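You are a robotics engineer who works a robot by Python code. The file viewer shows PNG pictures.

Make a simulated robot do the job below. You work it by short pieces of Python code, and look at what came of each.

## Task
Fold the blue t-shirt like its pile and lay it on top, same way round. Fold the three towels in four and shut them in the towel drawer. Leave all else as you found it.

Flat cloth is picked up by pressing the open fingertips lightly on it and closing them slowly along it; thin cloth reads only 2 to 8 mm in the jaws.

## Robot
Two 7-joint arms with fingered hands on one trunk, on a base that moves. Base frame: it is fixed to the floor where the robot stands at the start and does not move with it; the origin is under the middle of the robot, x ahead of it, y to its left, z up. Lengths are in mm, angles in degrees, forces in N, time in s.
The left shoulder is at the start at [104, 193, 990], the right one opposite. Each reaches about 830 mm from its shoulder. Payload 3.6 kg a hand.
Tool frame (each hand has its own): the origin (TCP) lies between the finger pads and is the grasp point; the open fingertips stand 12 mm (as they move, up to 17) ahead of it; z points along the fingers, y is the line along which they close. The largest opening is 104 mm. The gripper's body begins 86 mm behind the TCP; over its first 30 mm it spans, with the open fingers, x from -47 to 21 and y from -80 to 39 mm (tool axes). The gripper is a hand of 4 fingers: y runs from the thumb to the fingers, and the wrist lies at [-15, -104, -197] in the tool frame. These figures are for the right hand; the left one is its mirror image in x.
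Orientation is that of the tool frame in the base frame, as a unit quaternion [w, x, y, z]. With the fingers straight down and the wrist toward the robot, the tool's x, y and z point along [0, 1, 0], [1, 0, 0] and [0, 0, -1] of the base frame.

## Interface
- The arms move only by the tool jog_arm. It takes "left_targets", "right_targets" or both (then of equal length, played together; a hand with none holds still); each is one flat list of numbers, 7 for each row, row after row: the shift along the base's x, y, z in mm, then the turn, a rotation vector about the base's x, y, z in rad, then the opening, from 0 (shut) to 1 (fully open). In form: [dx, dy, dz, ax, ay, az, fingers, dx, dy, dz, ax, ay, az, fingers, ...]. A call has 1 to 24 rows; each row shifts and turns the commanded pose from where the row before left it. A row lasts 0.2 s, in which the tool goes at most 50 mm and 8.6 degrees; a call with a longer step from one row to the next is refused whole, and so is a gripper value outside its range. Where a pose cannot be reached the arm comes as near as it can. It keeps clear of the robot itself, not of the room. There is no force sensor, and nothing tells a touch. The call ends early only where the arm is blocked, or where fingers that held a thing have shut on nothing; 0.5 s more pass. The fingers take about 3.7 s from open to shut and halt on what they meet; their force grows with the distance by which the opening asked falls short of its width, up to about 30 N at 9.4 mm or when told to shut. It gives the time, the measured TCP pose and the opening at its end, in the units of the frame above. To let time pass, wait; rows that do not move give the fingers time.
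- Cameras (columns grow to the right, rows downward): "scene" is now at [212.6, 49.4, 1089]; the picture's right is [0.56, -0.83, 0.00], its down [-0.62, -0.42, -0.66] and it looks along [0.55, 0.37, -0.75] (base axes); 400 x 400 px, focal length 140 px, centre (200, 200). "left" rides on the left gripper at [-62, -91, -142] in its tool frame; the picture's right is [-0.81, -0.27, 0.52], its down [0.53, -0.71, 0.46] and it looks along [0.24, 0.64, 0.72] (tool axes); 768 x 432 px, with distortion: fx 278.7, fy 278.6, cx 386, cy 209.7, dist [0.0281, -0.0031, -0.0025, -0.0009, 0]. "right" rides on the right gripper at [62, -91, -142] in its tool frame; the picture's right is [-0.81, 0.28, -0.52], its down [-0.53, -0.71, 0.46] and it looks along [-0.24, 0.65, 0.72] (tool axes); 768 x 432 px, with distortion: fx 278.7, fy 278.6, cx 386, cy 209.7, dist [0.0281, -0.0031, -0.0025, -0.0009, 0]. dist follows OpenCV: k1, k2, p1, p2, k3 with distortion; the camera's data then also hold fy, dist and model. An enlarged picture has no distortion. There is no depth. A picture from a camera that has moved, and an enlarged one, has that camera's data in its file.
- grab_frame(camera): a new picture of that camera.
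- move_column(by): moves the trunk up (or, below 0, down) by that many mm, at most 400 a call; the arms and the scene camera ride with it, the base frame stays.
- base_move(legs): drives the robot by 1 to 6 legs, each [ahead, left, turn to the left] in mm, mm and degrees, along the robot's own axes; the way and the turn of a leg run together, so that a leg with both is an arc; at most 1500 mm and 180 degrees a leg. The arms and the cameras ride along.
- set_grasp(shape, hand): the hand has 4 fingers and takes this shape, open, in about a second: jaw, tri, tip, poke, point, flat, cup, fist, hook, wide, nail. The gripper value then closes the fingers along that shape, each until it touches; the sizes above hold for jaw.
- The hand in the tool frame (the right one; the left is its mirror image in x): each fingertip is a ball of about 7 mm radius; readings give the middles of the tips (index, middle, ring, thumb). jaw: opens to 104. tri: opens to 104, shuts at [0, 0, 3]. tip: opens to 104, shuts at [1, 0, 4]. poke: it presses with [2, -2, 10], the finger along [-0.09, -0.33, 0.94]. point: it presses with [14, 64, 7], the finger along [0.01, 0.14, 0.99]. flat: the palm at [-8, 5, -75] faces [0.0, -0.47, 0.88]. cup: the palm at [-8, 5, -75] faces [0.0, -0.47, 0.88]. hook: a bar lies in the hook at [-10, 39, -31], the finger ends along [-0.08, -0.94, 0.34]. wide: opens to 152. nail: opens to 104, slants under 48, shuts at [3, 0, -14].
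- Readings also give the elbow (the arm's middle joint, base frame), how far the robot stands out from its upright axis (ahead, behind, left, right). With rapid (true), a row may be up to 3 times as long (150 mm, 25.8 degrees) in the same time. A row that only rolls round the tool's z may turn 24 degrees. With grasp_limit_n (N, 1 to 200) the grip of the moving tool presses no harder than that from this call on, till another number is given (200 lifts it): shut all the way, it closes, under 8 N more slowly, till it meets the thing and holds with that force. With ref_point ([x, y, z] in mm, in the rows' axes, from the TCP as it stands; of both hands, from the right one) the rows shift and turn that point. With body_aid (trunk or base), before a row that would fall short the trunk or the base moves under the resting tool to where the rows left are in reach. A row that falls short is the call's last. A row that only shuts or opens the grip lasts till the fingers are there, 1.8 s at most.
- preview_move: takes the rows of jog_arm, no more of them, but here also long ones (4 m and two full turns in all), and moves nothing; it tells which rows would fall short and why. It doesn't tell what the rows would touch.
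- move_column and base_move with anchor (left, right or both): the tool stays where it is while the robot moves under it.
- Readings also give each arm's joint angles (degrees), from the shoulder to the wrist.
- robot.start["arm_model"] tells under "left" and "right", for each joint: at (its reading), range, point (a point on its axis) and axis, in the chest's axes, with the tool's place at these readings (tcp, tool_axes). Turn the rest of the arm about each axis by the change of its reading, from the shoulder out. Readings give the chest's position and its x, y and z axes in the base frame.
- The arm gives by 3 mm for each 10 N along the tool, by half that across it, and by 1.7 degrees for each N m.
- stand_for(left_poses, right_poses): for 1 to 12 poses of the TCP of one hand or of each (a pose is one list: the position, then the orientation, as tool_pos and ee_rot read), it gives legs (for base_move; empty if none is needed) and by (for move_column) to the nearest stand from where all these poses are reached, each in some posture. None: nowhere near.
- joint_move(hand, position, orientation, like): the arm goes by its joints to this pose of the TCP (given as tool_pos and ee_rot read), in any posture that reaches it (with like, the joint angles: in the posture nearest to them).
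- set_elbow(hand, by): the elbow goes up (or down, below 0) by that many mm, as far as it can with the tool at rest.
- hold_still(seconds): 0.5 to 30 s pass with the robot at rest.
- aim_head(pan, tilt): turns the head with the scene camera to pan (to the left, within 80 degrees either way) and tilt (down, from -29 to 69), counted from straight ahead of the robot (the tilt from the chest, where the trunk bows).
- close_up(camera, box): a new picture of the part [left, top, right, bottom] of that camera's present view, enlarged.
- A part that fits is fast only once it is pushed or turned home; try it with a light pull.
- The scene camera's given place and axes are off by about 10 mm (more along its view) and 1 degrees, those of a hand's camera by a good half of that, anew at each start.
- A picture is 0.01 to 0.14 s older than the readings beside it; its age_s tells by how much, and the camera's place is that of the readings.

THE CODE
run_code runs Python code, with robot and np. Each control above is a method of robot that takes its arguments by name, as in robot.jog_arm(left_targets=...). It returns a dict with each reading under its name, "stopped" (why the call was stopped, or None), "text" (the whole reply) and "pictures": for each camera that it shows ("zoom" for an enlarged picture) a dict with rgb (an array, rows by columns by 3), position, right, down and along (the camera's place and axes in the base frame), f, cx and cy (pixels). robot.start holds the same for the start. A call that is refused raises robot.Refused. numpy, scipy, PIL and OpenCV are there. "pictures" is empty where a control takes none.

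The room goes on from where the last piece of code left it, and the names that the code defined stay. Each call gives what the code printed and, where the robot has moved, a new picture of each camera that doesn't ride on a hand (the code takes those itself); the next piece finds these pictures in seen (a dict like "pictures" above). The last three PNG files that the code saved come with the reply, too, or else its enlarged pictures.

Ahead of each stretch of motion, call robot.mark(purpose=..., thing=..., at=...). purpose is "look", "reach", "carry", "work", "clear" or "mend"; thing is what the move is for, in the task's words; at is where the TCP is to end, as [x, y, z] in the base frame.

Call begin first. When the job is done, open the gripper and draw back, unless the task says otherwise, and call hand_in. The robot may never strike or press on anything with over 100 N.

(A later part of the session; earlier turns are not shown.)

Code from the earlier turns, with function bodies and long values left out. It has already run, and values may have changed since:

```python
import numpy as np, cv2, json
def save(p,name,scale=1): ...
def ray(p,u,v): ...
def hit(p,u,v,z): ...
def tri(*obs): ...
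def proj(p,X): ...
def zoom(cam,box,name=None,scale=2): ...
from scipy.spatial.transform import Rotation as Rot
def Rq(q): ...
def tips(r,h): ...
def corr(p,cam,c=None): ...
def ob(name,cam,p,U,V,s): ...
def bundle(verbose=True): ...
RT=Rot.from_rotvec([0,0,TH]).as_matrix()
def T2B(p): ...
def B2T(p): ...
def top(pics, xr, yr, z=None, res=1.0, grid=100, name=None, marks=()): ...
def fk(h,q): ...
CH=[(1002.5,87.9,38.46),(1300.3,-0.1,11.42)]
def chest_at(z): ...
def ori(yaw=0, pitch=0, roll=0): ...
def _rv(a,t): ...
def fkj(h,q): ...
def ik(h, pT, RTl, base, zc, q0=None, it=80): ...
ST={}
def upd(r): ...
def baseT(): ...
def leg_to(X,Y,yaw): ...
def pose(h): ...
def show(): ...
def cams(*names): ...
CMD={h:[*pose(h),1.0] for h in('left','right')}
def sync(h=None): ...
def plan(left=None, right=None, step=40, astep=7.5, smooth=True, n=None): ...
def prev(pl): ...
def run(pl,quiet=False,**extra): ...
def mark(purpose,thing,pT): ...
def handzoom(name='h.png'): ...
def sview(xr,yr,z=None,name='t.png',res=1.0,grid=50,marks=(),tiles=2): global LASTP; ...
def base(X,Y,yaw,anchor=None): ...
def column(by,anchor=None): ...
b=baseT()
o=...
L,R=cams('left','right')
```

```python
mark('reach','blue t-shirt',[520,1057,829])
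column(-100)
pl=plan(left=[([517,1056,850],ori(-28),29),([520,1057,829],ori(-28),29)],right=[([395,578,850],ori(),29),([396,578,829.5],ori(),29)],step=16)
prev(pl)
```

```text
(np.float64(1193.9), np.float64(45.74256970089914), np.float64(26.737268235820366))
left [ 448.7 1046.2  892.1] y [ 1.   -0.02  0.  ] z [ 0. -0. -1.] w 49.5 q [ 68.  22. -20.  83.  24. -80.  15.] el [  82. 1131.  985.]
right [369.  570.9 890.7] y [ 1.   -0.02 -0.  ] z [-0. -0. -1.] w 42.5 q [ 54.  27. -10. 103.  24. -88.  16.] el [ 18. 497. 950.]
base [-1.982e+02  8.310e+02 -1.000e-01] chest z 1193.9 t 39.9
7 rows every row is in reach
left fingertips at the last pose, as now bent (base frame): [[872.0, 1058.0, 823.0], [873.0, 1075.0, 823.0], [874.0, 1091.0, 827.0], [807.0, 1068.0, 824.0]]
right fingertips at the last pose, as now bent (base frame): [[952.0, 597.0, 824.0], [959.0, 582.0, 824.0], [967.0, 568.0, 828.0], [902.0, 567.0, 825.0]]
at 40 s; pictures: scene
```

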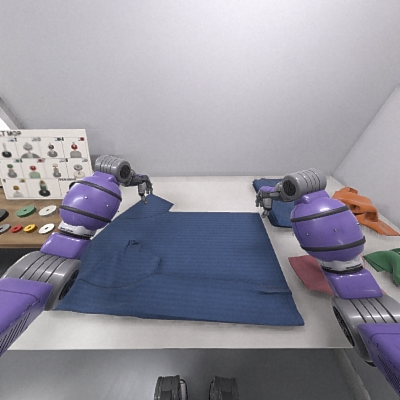

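```python
r=run(pl)
for h in('left','right'): print(B2T(tips(ST,h)).round(1))
r=run(plan(left=[(None,None,0)],right=[(None,None,0)],n=9))
handzoom();
```

```text
left [ 519.3 1056.1  830.9] err [-0.7 -0.9  1.9] w 26.5 tipz [1.4, 2.7, -0.8, 0.0] q [ 89.  14. -20.  26.  47. -56. -39.]
right [395.7 578.1 833.7] err [-0.3  0.1  4.2] w 28.0 tipz [4.4, 4.0, 0.2, 2.4] q [ 54.  24. -13.  92.  22. -76.  13.]
[[ 530.3 1044.   829.5]
 [ 541.8 1056.6  828.3]
 [ 549.6 1070.8  831.8]
 [ 508.9 1060.5  830.9]]
[[418.7 584.2 829.3]
 [417.5 567.  829.7]
 [417.2 551.  833.5]
 [373.5 578.3 831.3]]
left [ 519.6 1056.2  831.3] err [-0.4 -0.8  2.3] w 5.8 tipz [2.6, 0.6, -0.3, -1.2] q [ 90.  14. -20.  26.  47. -56. -40.]
right [395.9 577.7 832.2] err [-0.1 -0.3  2.7] w 6.5 tipz [2.4, 1.5, 0.4, -0.5] q [ 54.  24. -13.  92.  21. -76.  13.]
at 46 s; pictures: scene, h.png
```

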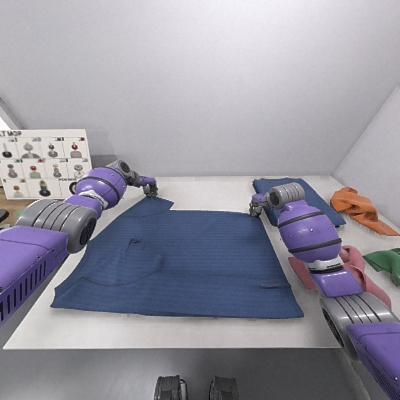

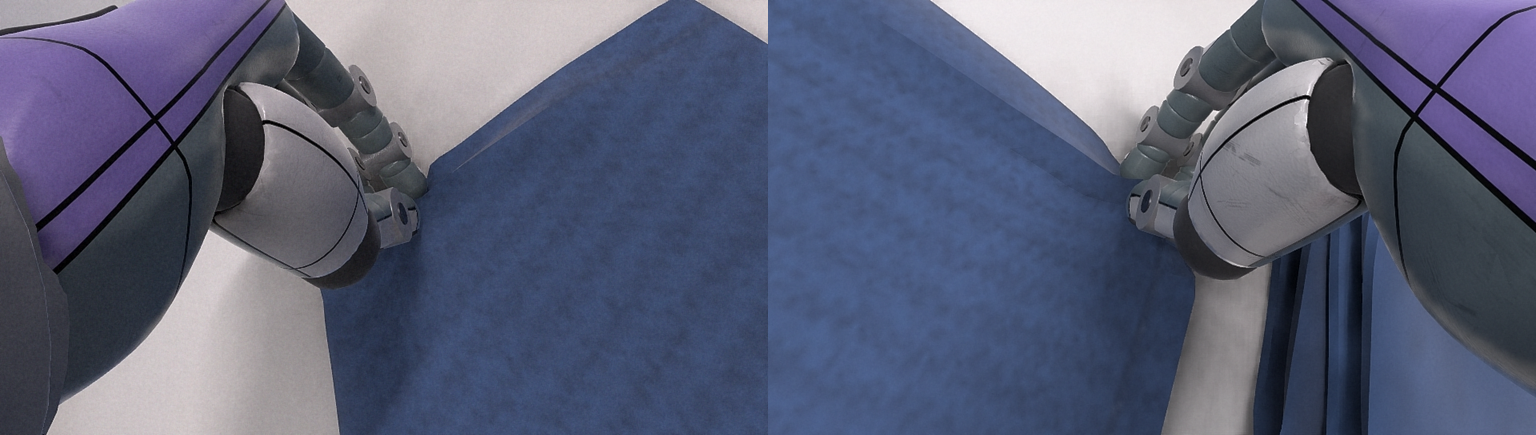

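```python
mark('work','blue t-shirt',[150,1058,852])
r=run(plan(left=[([510,1057,865],ori(-26,2)),([445,1058,950],ori(-18,8))],right=[([392,578,850],ori(0,2)),([365,578,878],ori(0,8))],step=25))
handzoom();sview((-50,650),(450,1350));
```

```text
left [ 444.1 1058.2  948.3] err [-0.9  0.2 -1.7] w 0.5 tipz [4.4, 3.3, -0.2, -0.6] q [ 68.  28. -15.  89.  39. -77.  -2.]
right [364.  578.4 876.7] err [-1.   0.4 -1.3] w 1.8 tipz [3.8, 2.9, -0.7, 0.0] q [ 46.  28.  -9. 109.  21. -78.  16.]
at 49 s; pictures: scene, h.png, t.png
```

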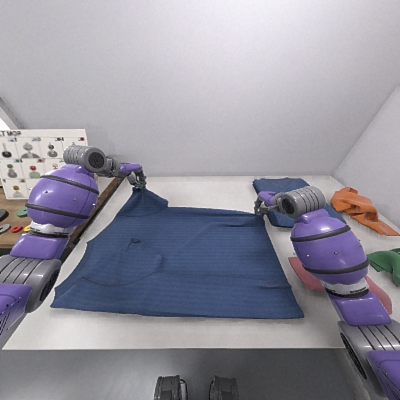

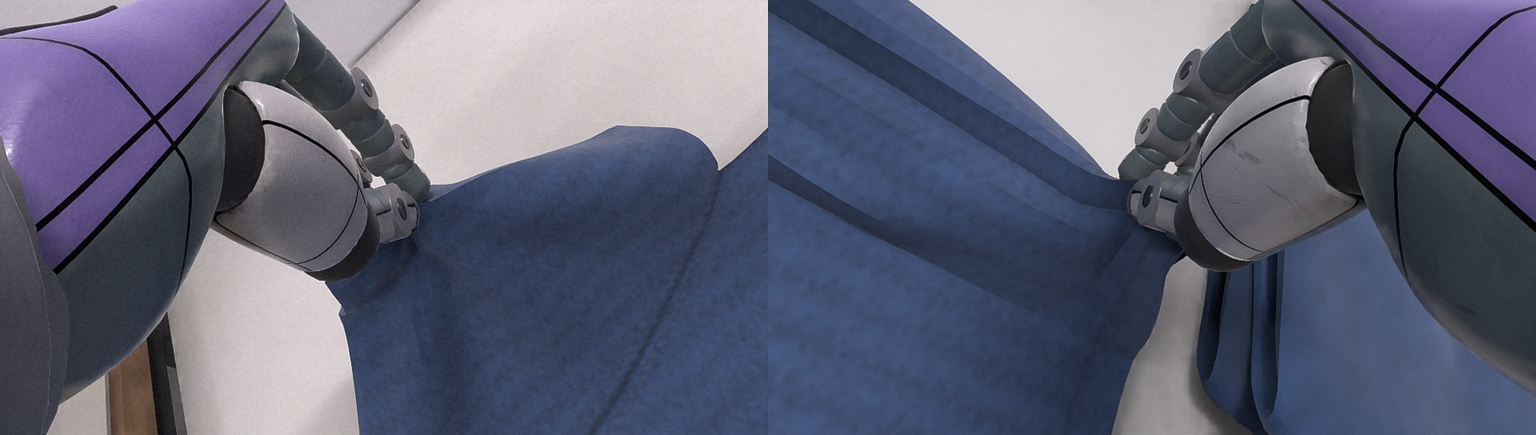

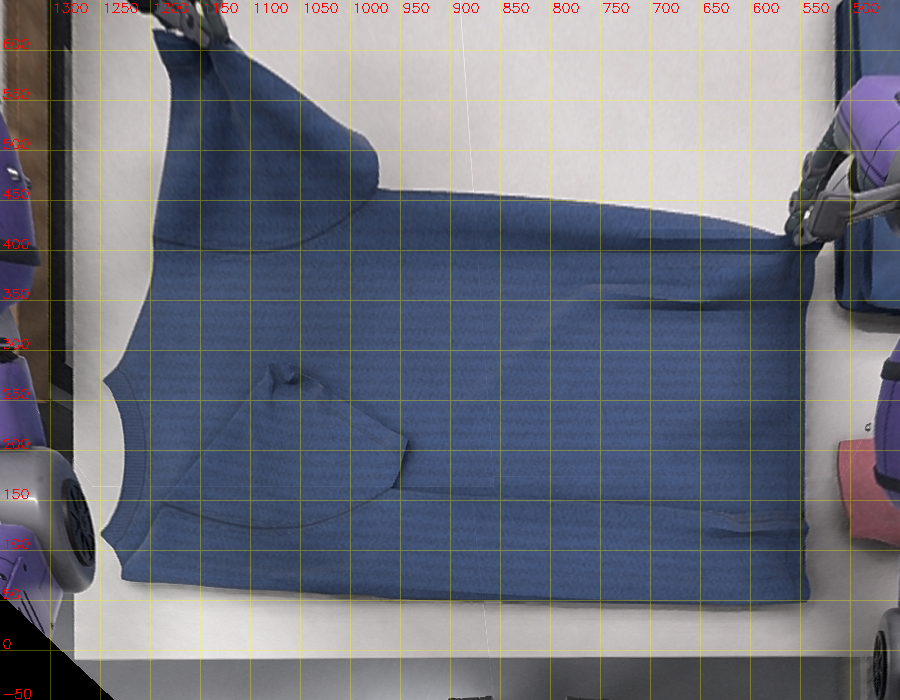

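```python
pl=plan(left=[([330,1056,1008],ori(-5,15)),([220,1054,950],ori(8,26)),([162,1053,856],ori(15,33))],right=[([322,576,906],ori(0,16)),([283,575,886],ori(0,26)),([258,575,850],ori(0,35))],step=28)
prev(pl)
r=run(pl)
handzoom();sview((-50,500),(450,1350));zoom('scene',[40,190,320,340],'z.png',2.5);
```

```text
13 rows left hand would fall short: row 8, 9, 10, 11, 12, 13 (row 8: joint 4 at its end (1 is at the shoulder); short by 31.0 mm and 4.0 degrees; another posture of the arm reaches the last pose; with body_aid the robot looks for a place from which the rows are in reach)
left fingertips at the last pose, as now bent (base frame): [[529.0, 913.0, 856.0], [514.0, 925.0, 855.0], [500.0, 935.0, 856.0], [517.0, 913.0, 855.0]]
right fingertips at the last pose, as now bent (base frame): [[810.0, 529.0, 850.0], [815.0, 513.0, 850.0], [818.0, 495.0, 850.0], [804.0, 520.0, 849.0]]
OFF PLAN after rows 0 13 time: 50.8
left_tool_pos: [612.6, 958.6, 984.3]
left_ee_rot: [0.095, 0.515, 0.838, 0.155]
left_gripper_width: 0.5
left_shape: jaw
left_fingertips: [[-7.5, 8.6, 3.8], [10.2, 5.7, 3.3], [27.7, 2.1, -0.2], [0.3, 0.5, -0.6]]
left_joint angles: [35.3, 34.0, -3.5, 143.9, 16.7, -89.7, 30.1]
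left_elbow: [252.0, 946.0, 932.0]
left hand out of reach, approached as far as the arm can: row 8 (row 8: joint 4 at its end (1 is at the shoulder); short by 31.0 mm and 4.0 degrees)
right_tool_pos: [834.0, 533.0, 891.0]
right_ee_rot: [0.111, 0.527, 0.825, 0.171]
right_gripper_width: 1.8
right_shape: jaw
right_fin
left [ 267.6 1054.4  984.3] y [0.93 0.03 0.36] z [ 0.36  0.01 -0.93] w 0.5 q [ 35.  34.  -4. 144.  17. -90.  30.] el [ -65. 1194.  932.]
right [290.5 575.2 891. ] y [0.92 0.   0.4 ] z [ 0.4  -0.   -0.92] w 1.8 q [ 20.  29.   1. 130.  14. -62.  20.] el [-137.  486.  910.]
base [-1.981e+02  8.310e+02 -1.000e-01] chest z 1193.9 t 50.8
Traceback (most recent call last):
  File "code30", line 4, in <module>
    r=run(pl)
  File "code14", line 66, in run
    print('OFF PLAN after rows',a,b,r['text'][:600]);sync();show();raise RuntimeError('off plan')
                                                                   ^^^^^^^^^^^^^^^^^^^^^^^^^^^^^^
RuntimeError: off plan
at 51 s; pictures: scene
```

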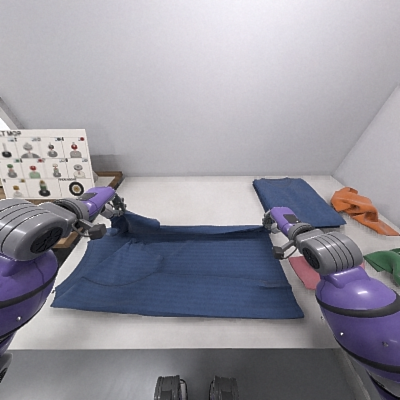

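```python
def prev(pl,say=True):
    N=len(next(iter(pl.values()))['rows']);k=int(np.ceil(N/24));kw={}
    idx=sorted(set(list(range(k-1,N,k))+[N-1]))[-24:]
    for h,o in pl.items():
        pp=np.vstack([CMD[h][0],o['p'][idx]]);RR=Rot.from_matrix(np.concatenate([[CMD[h][1]],o['R'][idx]]))
        kw[h+'_targets']=[float(v) for v in np.c_[np.diff(pp,axis=0)@RT.T,(RR[1:]*RR[:-1].inv()).as_rotvec()@RT.T,o['g'][idx]].ravel()]
    t=robot.preview_move(**kw)['text'];t='\n'.join(l for l in t.split('\n') if 'fingertips at the last' not in l)
    ok='every row is in reach' in t and 'short' not in t
    if say or not ok: print(N,'rows',t)
    return ok
def go(left=None,right=None,quiet=False,extra={},**kw):
    pl=plan(left,right,**kw)
    if not prev(pl,False): raise RuntimeError('preview not clean; nothing moved')
    return run(pl,quiet,**extra)
column(105,'both')
pl=plan(left=[([215,1054,940],ori(8,27)),([162,1053,856],ori(15,33))],right=[([274,575,876],ori(0,29)),([258,575,850],ori(0,35))],step=28)
prev(pl)
```

```text
(np.float64(1304.7), np.float64(-7.736640875656013), np.float64(10.229997692285131))
left [ 267.3 1054.4  982.4] y [0.94 0.03 0.35] z [ 0.35  0.01 -0.94] w 0.5 q [ 12.  30. -11. 124.   6. -64.  30.] el [-148. 1174. 1029.]
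right [290.4 575.4 889.3] y [0.92 0.   0.4 ] z [ 0.4  -0.   -0.92] w 1.8 q [  8.  23.  -6. 104.   8. -40.  16.] el [-169.  519. 1012.]
base [-1.982e+02  8.310e+02 -1.000e-01] chest z 1304.7 t 54.6
6 rows every row is in reach
at 55 s; pictures: scene
```

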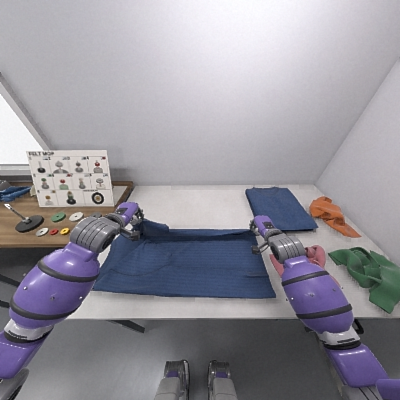

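```python
r=run(pl)
handzoom();sview((-50,500),(450,1350));zoom('scene',[70,190,310,320],'z.png',2.5);
```

```text
left [ 162.  1053.6  857. ] err [-0.   0.6  1. ] w 0.2 tipz [3.8, 3.3, -0.2, -0.6] q [-19.   7.  -6. 116. -52. -27.  60.]
right [258.4 574.5 852. ] err [ 0.4 -0.5  2. ] w 1.5 tipz [4.3, 2.9, -0.7, 0.0] q [ -3.  17.  -2.  99.   1. -14.  16.]
at 57 s; pictures: scene, h.png, t.png, z.png
```

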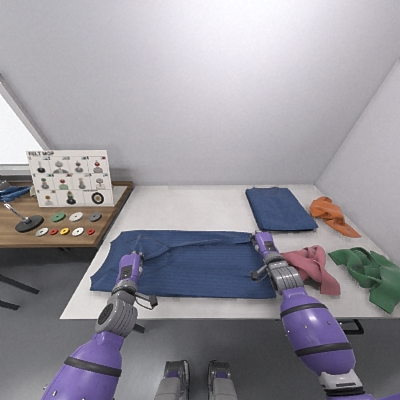

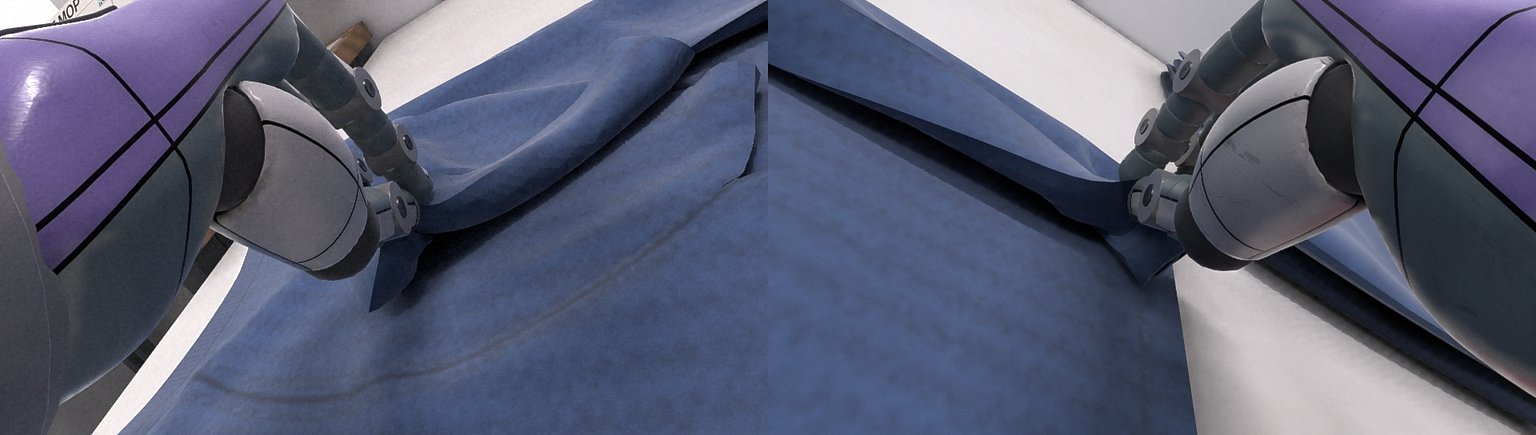

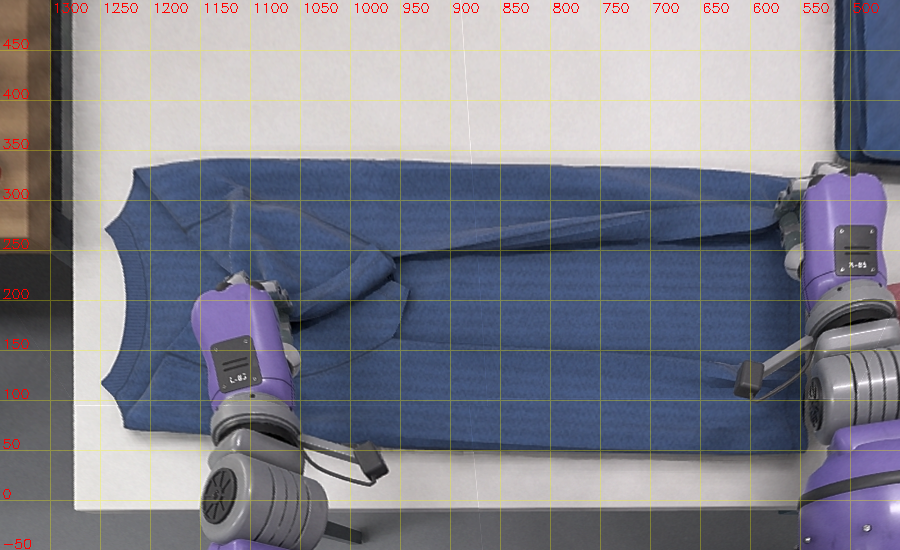

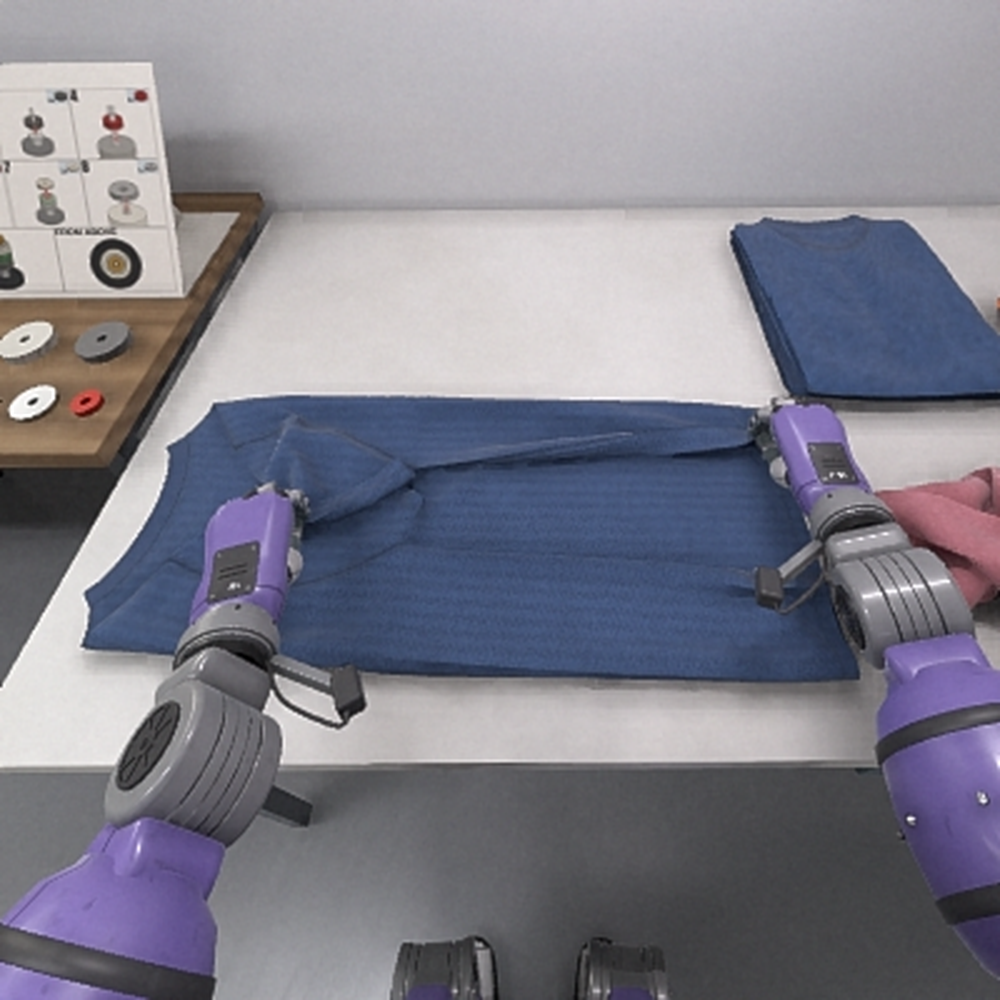

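```python
zoom('scene',[105,215,185,295],'z.png',2.5);
L,R=cams('left','right');save(np.vstack([L['rgb'],R['rgb']]),'b.png',1.5)
```

```text
at 57 s; pictures: z.png, b.png
```

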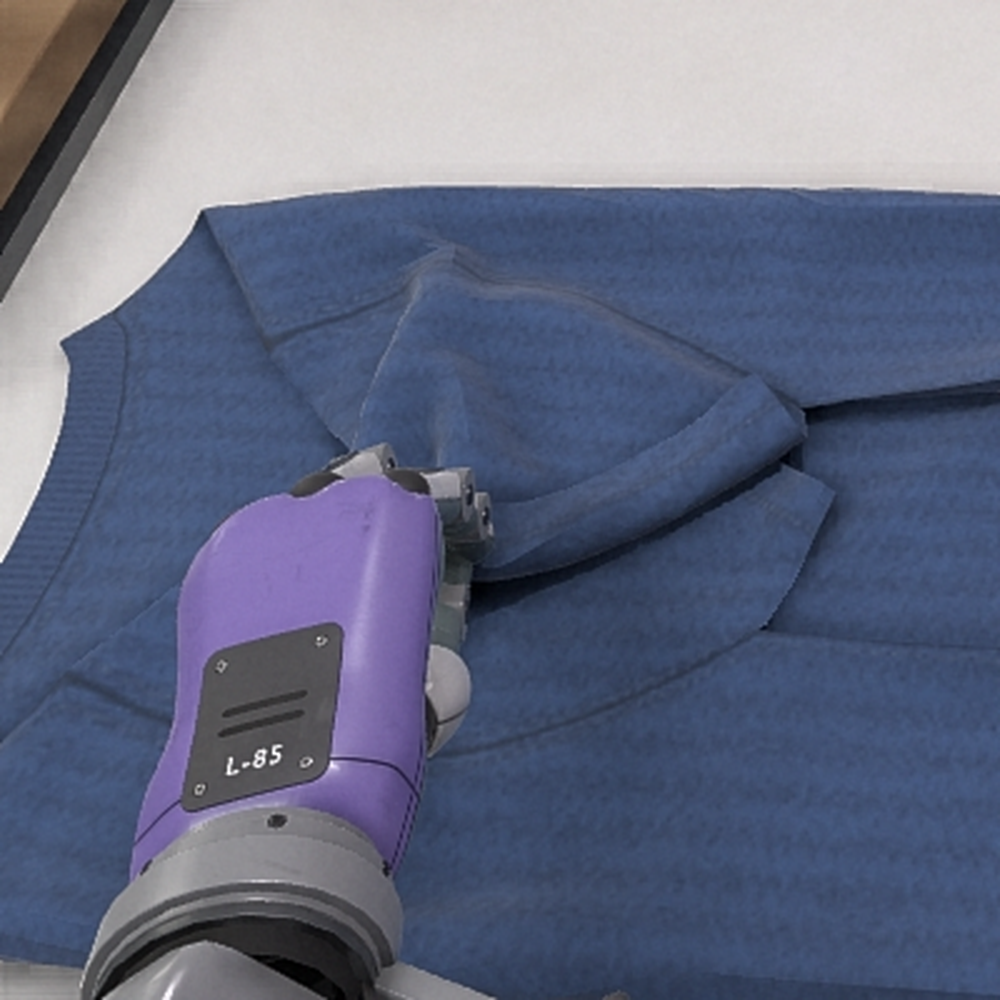

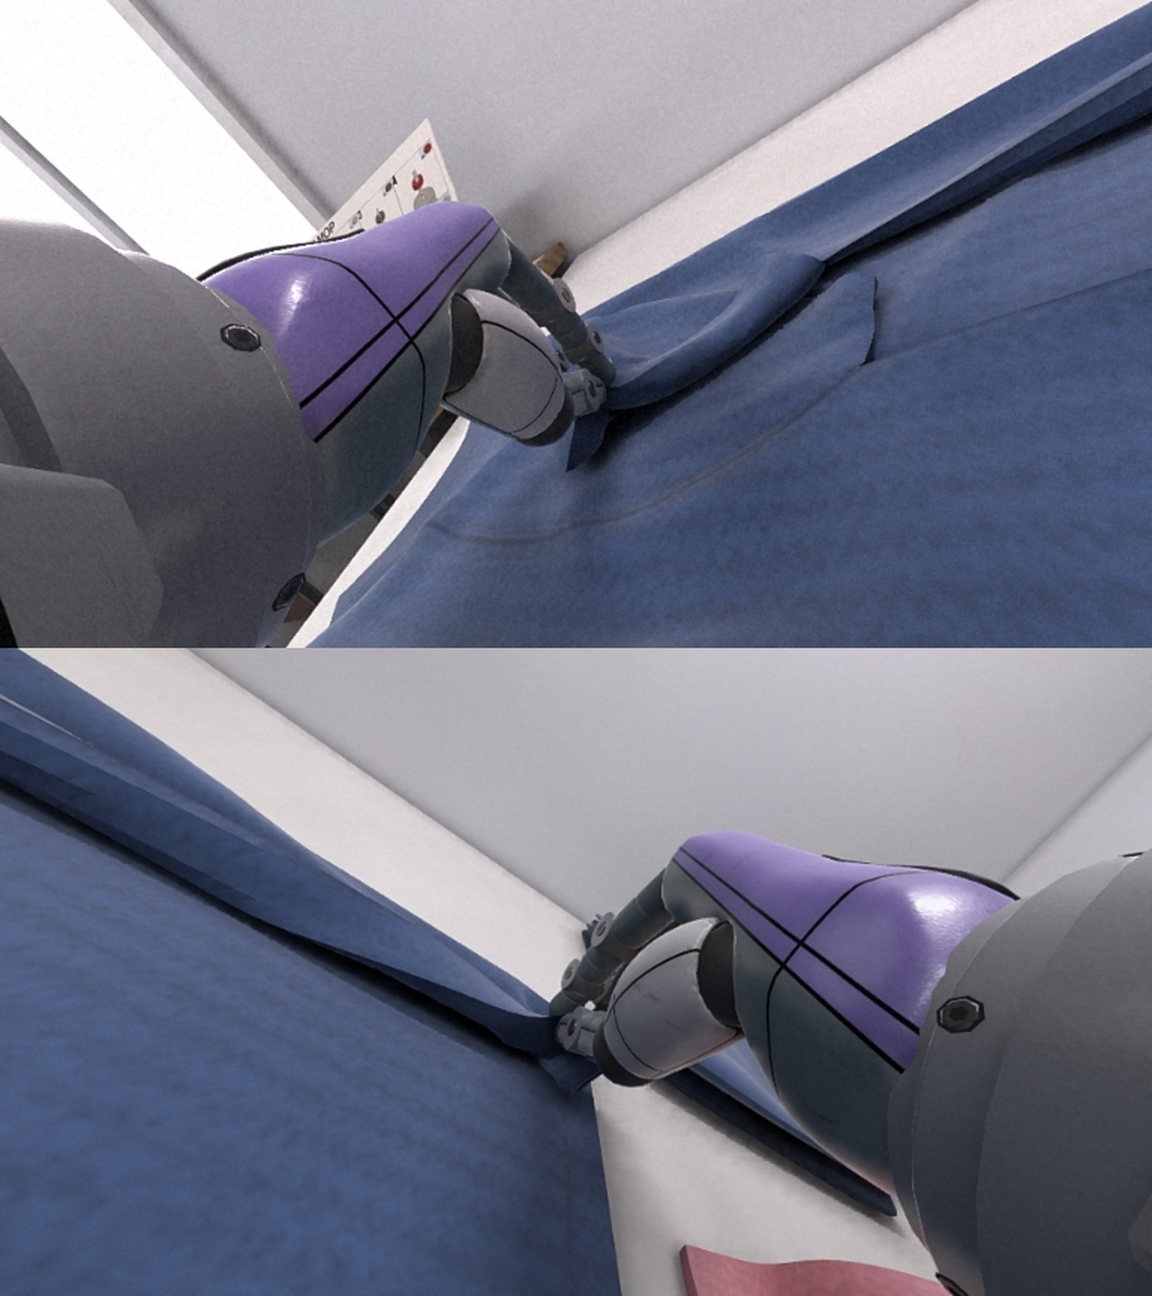

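```python
r=go(left=[([146,1050,853],ori(15,42))],right=[([250,575,848],ori(0,42))],n=2,quiet=True)
mark('clear','blue t-shirt',[150,1050,950])
r=go(left=[([140,1049,853],None,32)],right=[([244,575,850],None,32)],n=5,quiet=True)
r=go(left=[([125,1049,880],ori(12,32),34),([150,1049,960],ori(0,5),34)],right=[([228,575,878],ori(0,32),34),([215,560,960],ori(0,5),34)],step=30)
sview((-50,500),(450,1350));zoom('scene',[70,190,310,320],'z.png',2.5);
```

```text
left [ 150.2 1049.2  961.2] err [0.2 0.2 1.2] w 33.5 tipz [3.5, 3.9, -0.5, 3.3] q [  3.  49. -15. 139.  16. -76.  45.]
right [215.8 560.1 961.8] err [0.8 0.1 1.8] w 31.5 tipz [4.1, 3.3, -0.4, 2.2] q [ 10.  34.  -1. 125.  24. -77.  20.]
at 62 s; pictures: scene, t.png, z.png
```

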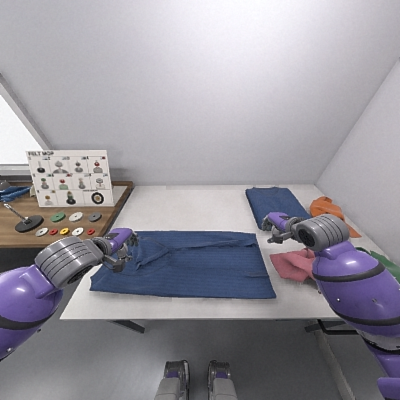

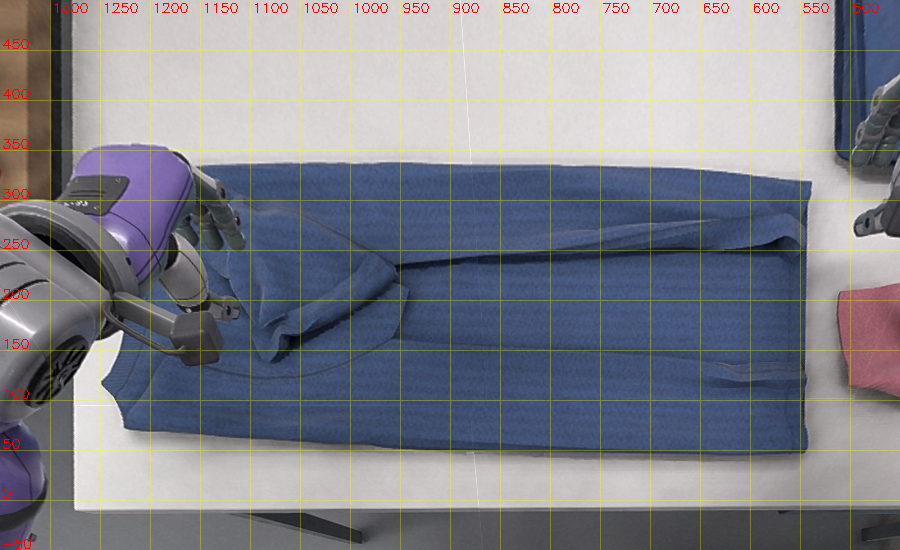

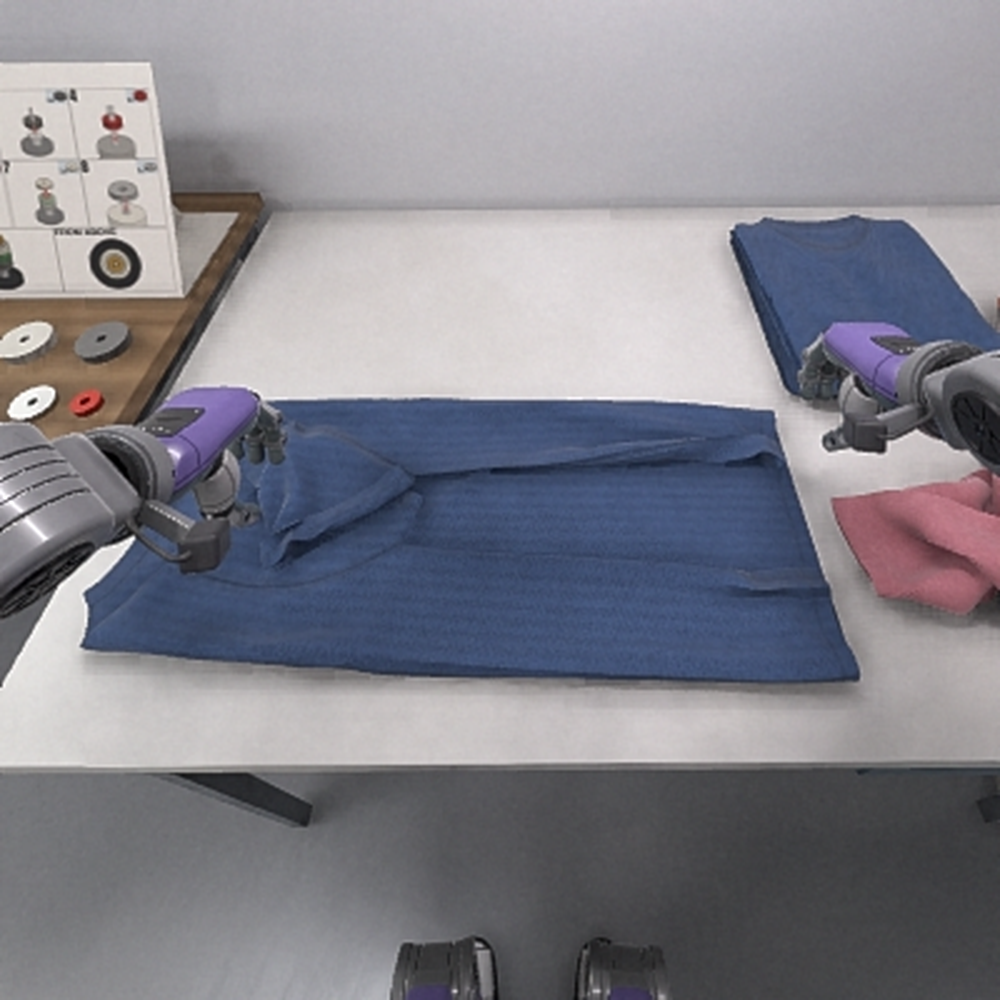

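```python
a=zoom('scene',[120,222,180,282]);b=zoom('scene',[200,215,270,285]);save(np.hstack([a['rgb'],b['rgb']]),'z.png',2.2)
L,R=cams('left','right');save(np.vstack([L['rgb'],R['rgb']]),'b.png',1.5)
zoom('left',[360,60,660,260],'c.png',1.5);
```

```text
at 62 s; pictures: z.png, b.png, c.png
```

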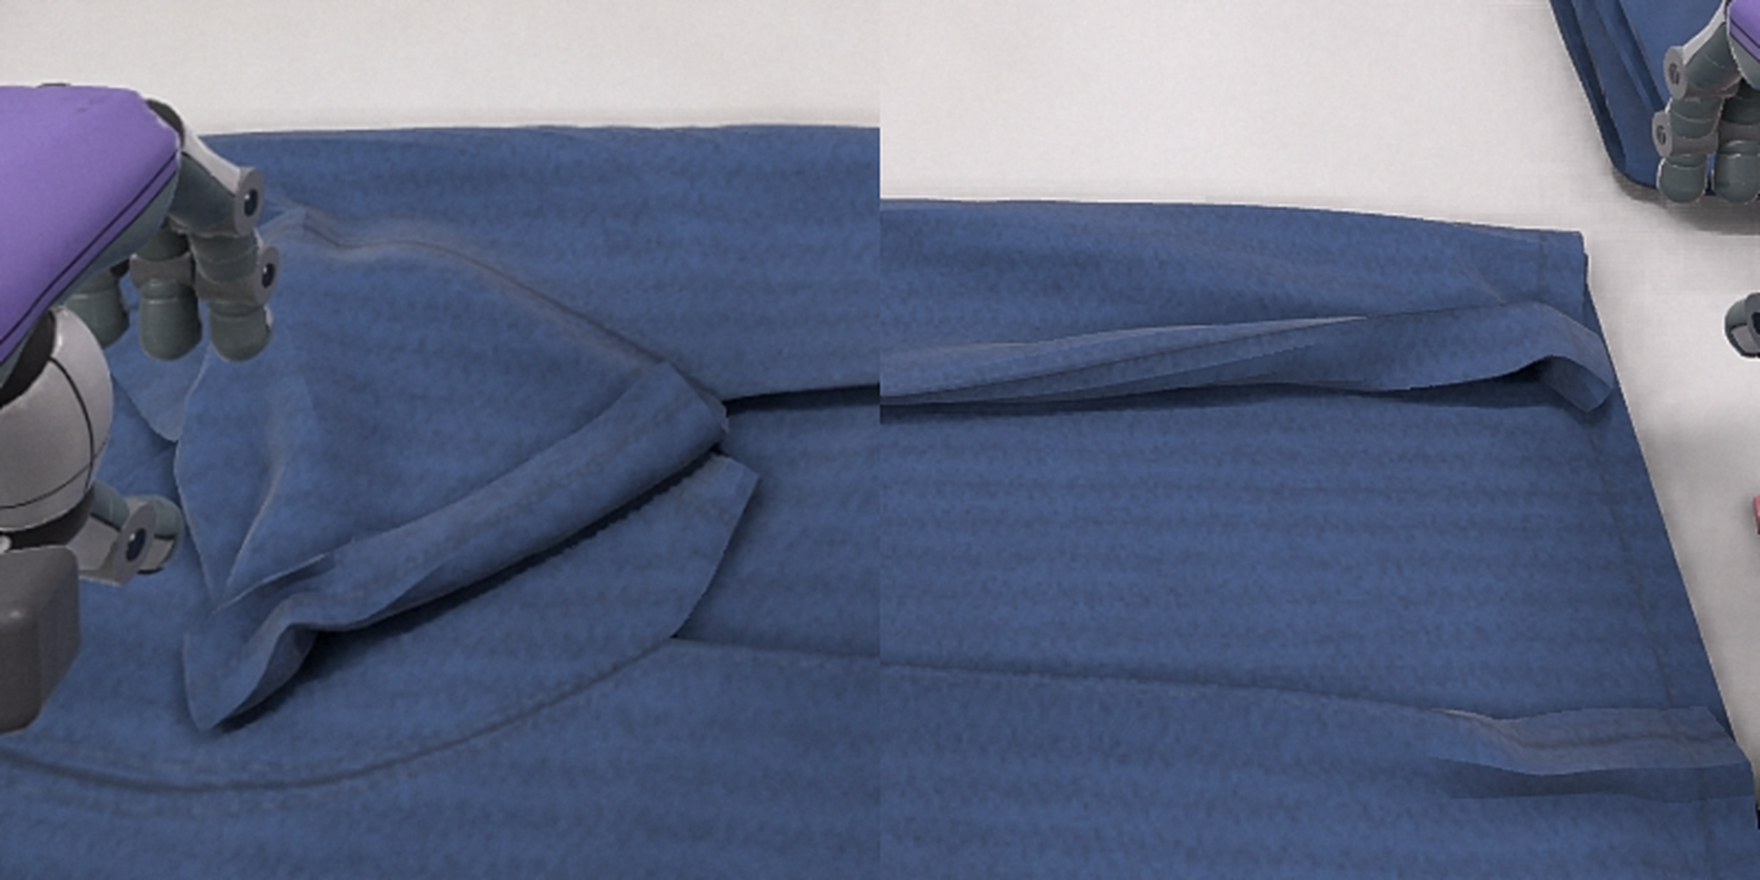

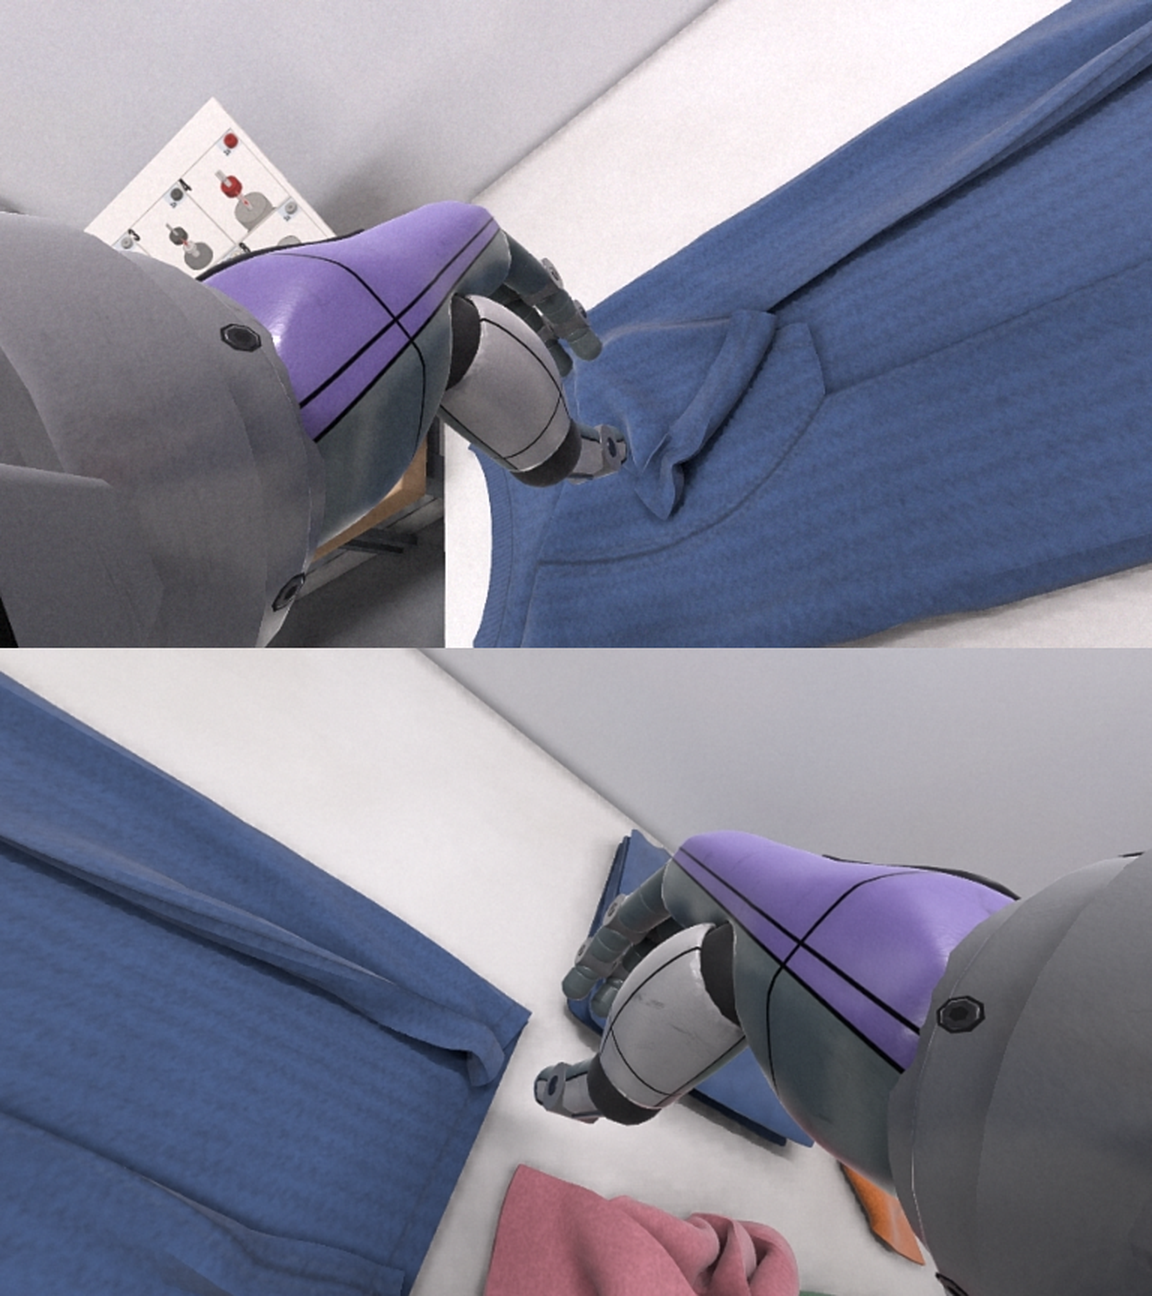

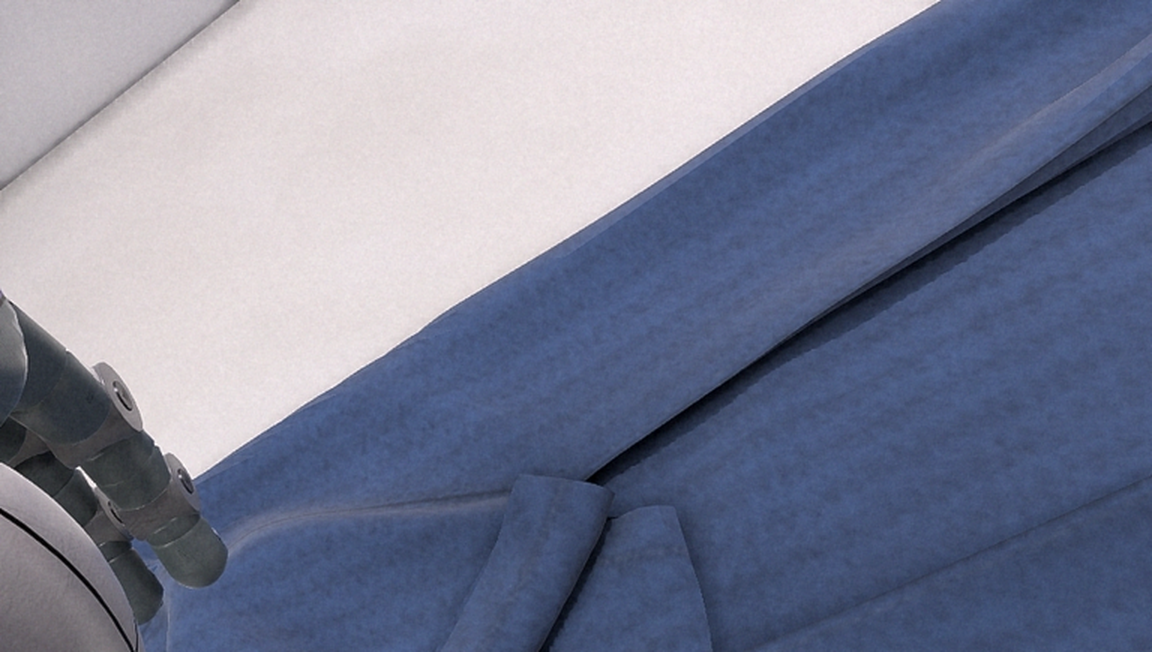

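```python
mark('mend','blue t-shirt',[195,1012,840])
oL=ori(25,0);d=np.array([np.cos(np.radians(25)),np.sin(np.radians(25)),0]);F=np.array([243,1035,839.5])
go(left=[(F-d*15+[0,0,35],oL,20),(F-d*15,oL,16)],right=[([294,625,872],ori(),14),([294,625,835.5],ori(),10)],n=8)
go(left=[(F-d*57,oL,100)],right=[([254,625,835.5],ori(),90)],n=18)
handzoom();zoom('scene',[70,190,310,320],'z.png',2.5);
```

```text
left [ 230.  1029.1  840.5] err [0.6 0.5 1. ] w 17.8 tipz [4.4, 3.4, 0.4, 1.1] q [ 17.  25. -28. 105.  -5. -78.  58.]
right [294.5 625.2 838. ] err [0.5 0.2 2.5] w 11.8 tipz [2.1, 2.6, 0.5, 0.0] q [ 24.  20. -18.  91.  12. -62.  18.]
left [ 191.6 1010.9  841. ] err [0.3 0.  1.5] w 96.8 tipz [2.5, 4.1, 0.0, 1.6] q [ 12.  26. -30. 112.  -9. -82.  61.]
right [255.5 625.2 838. ] err [1.5 0.2 2.5] w 89.8 tipz [4.2, 3.6, 1.3, 2.7] q [ 17.  22. -16. 100.  11. -64.  20.]
at 68 s; pictures: scene, h.png, z.png
```

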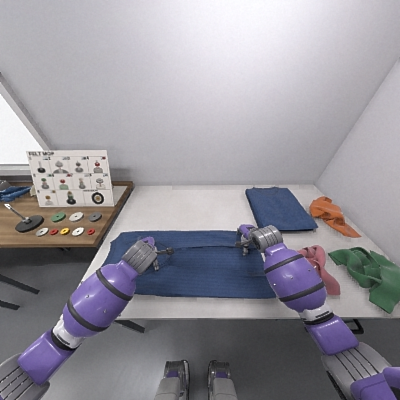

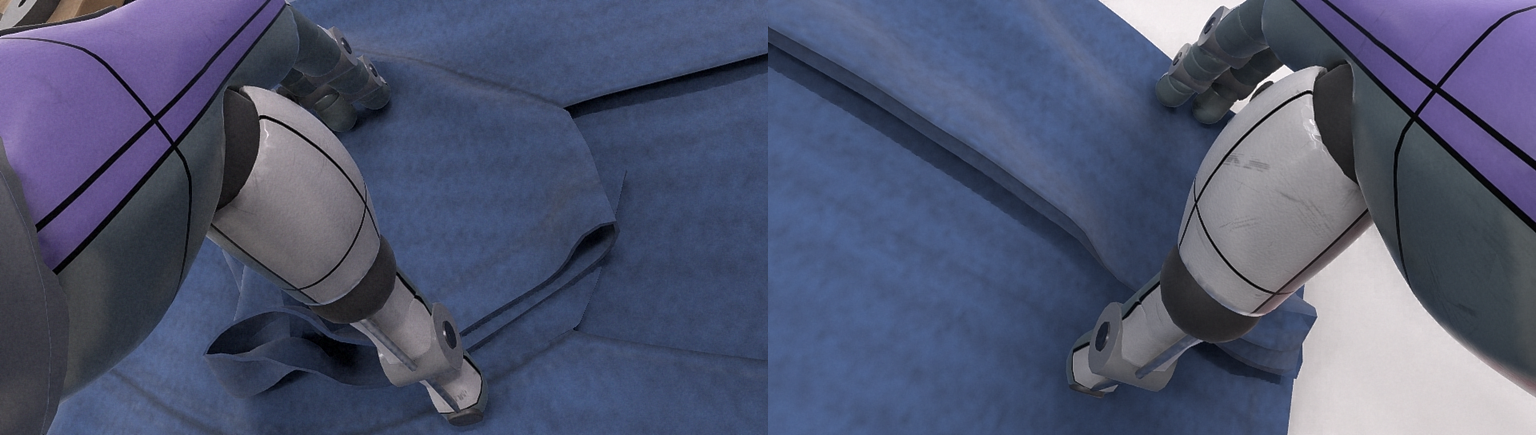

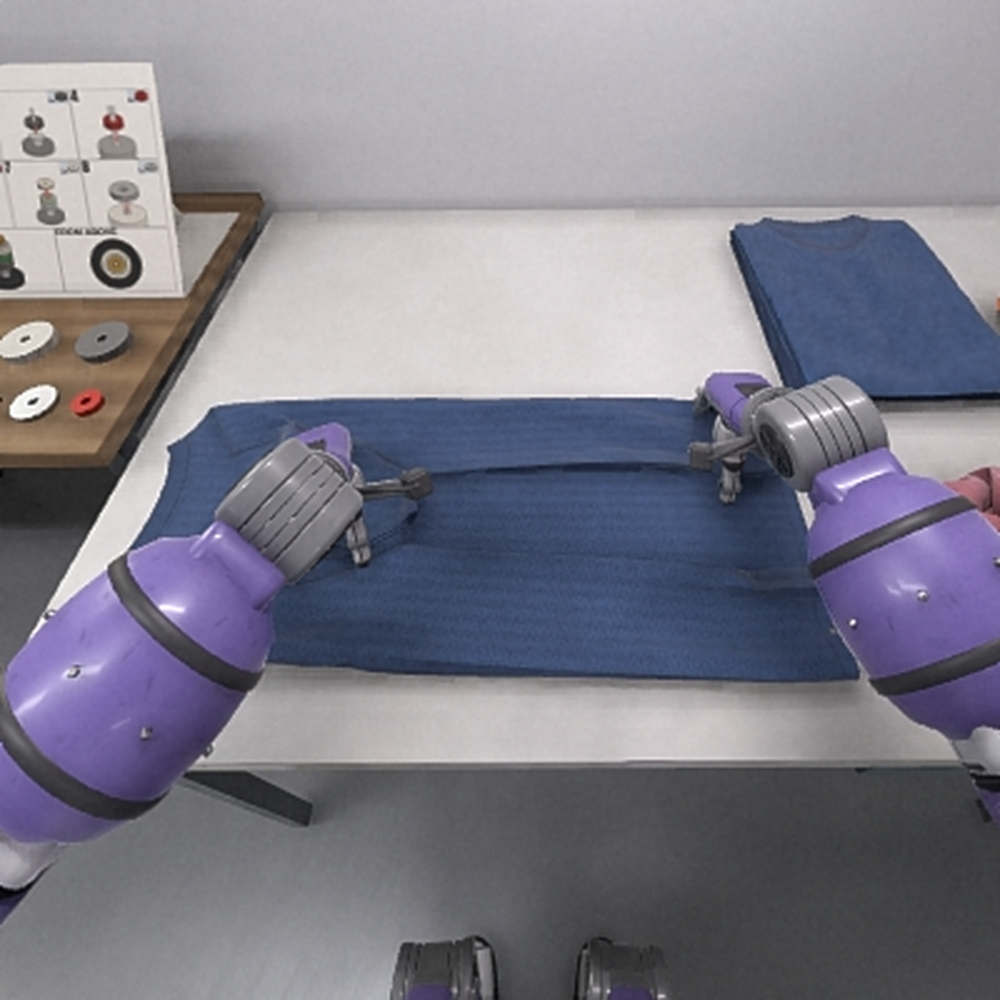

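```python
for n,h,p,o,b in [('pickL','left',[290,567,833],ori(-90),(-170,950,-45)),('pickR','right',[72,567,833],ori(-90),(-170,950,-45)),
   ('topL','left',[295,890,1130],ori(-90,15),(-170,1250,-45)),('topR','right',[80,890,1130],ori(-90,15),(-170,1250,-45)),
   ('endL','left',[300,1200,850],ori(-90,30),(-170,1520,-45)),('endR','right',[85,1200,850],ori(-90,30),(-170,1520,-45))]:
    print(n,*ik(h,p,o,b,1304,ST[h+'_joint angles']))
```

```text
pickL 0.0 [ 63.   9. -55.  36.  68. -42. -35.] [ 176.  913. 1124.]
pickR 0.0 [ 23.   1. -30.  90. -29. -91.  72.] [-221.  746. 1002.]
topL 0.0 [ 73.  34. -49.  88.  69. -61.  -5.] [ 262. 1310. 1194.]
topR 1.6 [  37.  -22.  -28.  116.  -65. -114.   32.] [ -98. 1089. 1059.]
endL 0.0 [ 60.  37. -86.  64.  12.  14.  50.] [ 236. 1617. 1129.]
endR 0.0 [ 15.  -9. -44.  81. -70. -89.  90.] [-218. 1390.  997.]
at 68 s; pictures: none, as the robot has not moved
```

```python
def rel(p,R,b):
    # pose meant for base b, moved to the present base
    c=baseT();Q=Rot.from_rotvec([0,0,np.radians(c[2]-b[2])]).as_matrix()
    return Q@(np.array(p,float)-[b[0],b[1],0])+[c[0],c[1],0],Q@R
def tryseq(seq,say=True):
    # seq: list of (base,(pL,RL),(pR,RR))
    kw={}
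    for k,h in((1,'left'),(2,'right')):
        if seq[0][k] is None: continue
        ps=[CMD[h][0]];Rs=[CMD[h][1]]
        for s in seq:
            p,R=rel(*s[k],s[0]);ps.append(p);Rs.append(R)
        RR=Rot.from_matrix(np.array(Rs))
        kw[h+'_targets']=[float(v) for v in np.c_[np.diff(ps,axis=0)@RT.T,(RR[1:]*RR[:-1].inv()).as_rotvec()@RT.T,np.full(len(seq),.3)].ravel()]
    t=robot.preview_move(**kw)['text'];t='\n'.join(l for l in t.split('\n') if 'fingertips at the last' not in l)
    if say: print(t)
    return 'every row is in reach' in t
for bx,by,yw in[(-170,970,-45),(-200,880,-30),(-190,920,-35)]:
    b0=(bx,by,yw);b1=(bx,by+325,yw);b2=(bx,by+600,yw);print(b0)
    tryseq([(b0,([290,567,930],ori(-90)),([72,567,930],ori(-90))),(b0,([290,567,833],ori(-90)),([72,567,833],ori(-90))),
      (b0,([290,600,960],ori(-90)),([72,600,960],ori(-90))),(b1,([295,890,1100],ori(-90,15)),([80,890,1100],ori(-90,15))),(b2,([300,1200,850],ori(-90,30)),([85,1200,850],ori(-90,30)))])
b0=(-240,600,0);b2=(-240,1150,0)
tryseq([(b0,([290,567,930],ori(-90)),([72,567,930],ori(90))),(b0,([290,567,833],ori(-90)),([72,567,833],ori(90))),
      ((-240,890,0),([295,890,1100],ori(-90,15)),([80,890,1100],ori(90,-15))),(b2,([300,1200,850],ori(-90,30)),([85,1200,850],ori(90,-30)))])
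```

```text
(-170, 970, -45)
every row is in reach
(-200, 880, -30)
left hand would fall short: row 2 (row 2: the arm is stretched; short by 5.0 mm and 0.0 degrees; another posture of the arm reaches the last pose; with body_aid the robot looks for a place from which the rows are in reach)
(-190, 920, -35)
left hand would fall short: row 2 (row 2: the arm is stretched; short by 12.0 mm and 0.0 degrees; another posture of the arm reaches the last pose; with body_aid the robot looks for a place from which the rows are in reach)
left hand would fall short: row 2, 4 (row 2: the arm is stretched; short by 11.0 mm and 0.0 degrees; the last pose is in reach with the trunk moved by -100.0 mm; with body_aid the robot looks for a place from which the rows are in reach)
at 68 s; pictures: scene
```

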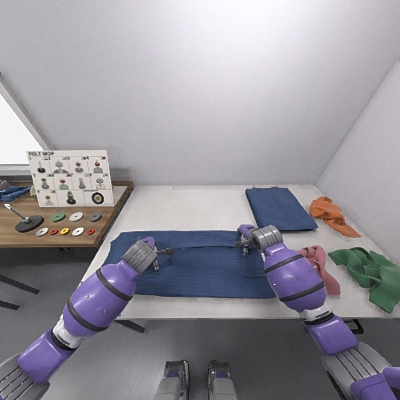

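```python
b0=(-170,975,-45)
mark('reach','blue t-shirt',[290,575,950])
pL,RL=rel([290,585,950],ori(-90),b0);pR,RR_=rel([72,585,950],ori(-90),b0);print(pL,pR)
go(left=[([193,1011,885],None,92),(pL,RL,50)],right=[([255,625,885],None,84),(pR,RR_,50)],step=35)
base(*b0)
upd(robot.aim_head(pan=15,tilt=48))
sview((-50,750),(150,1350),name='t.png');
```

```text
[402.88869408 879.98319419 950.        ] [248.60495387 725.9684952  950.        ]
left [402.8 880.  951.7] err [-0.1  0.   1.7] w 49.0 tipz [3.2, 3.7, 0.6, 3.9] q [ 62.  13. -39.  60.  51. -64. -22.]
right [249.6 726.9 952.3] err [1.  0.9 2.3] w 50.0 tipz [4.2, 3.8, -0.2, 3.4] q [  32.    1.  -30.  105.  -26. -110.   63.]
left [290.7 583.3 951.4] y [-0. -1.  0.] z [-0. -0. -1.] w 49.2 q [ 62.  13. -39.  60.  51. -64. -22.] el [ 193.  954. 1129.]
right [ 73.5 582.7 952.2] y [ 0. -1.  0.] z [ 0. -0. -1.] w 50.2 q [  31.    1.  -30.  105.  -26. -110.   62.] el [-196.  738. 1019.]
base [-171.   973.2  -45.2] chest z 1304.4 t 73.7
at 75 s; pictures: scene, t.png
```

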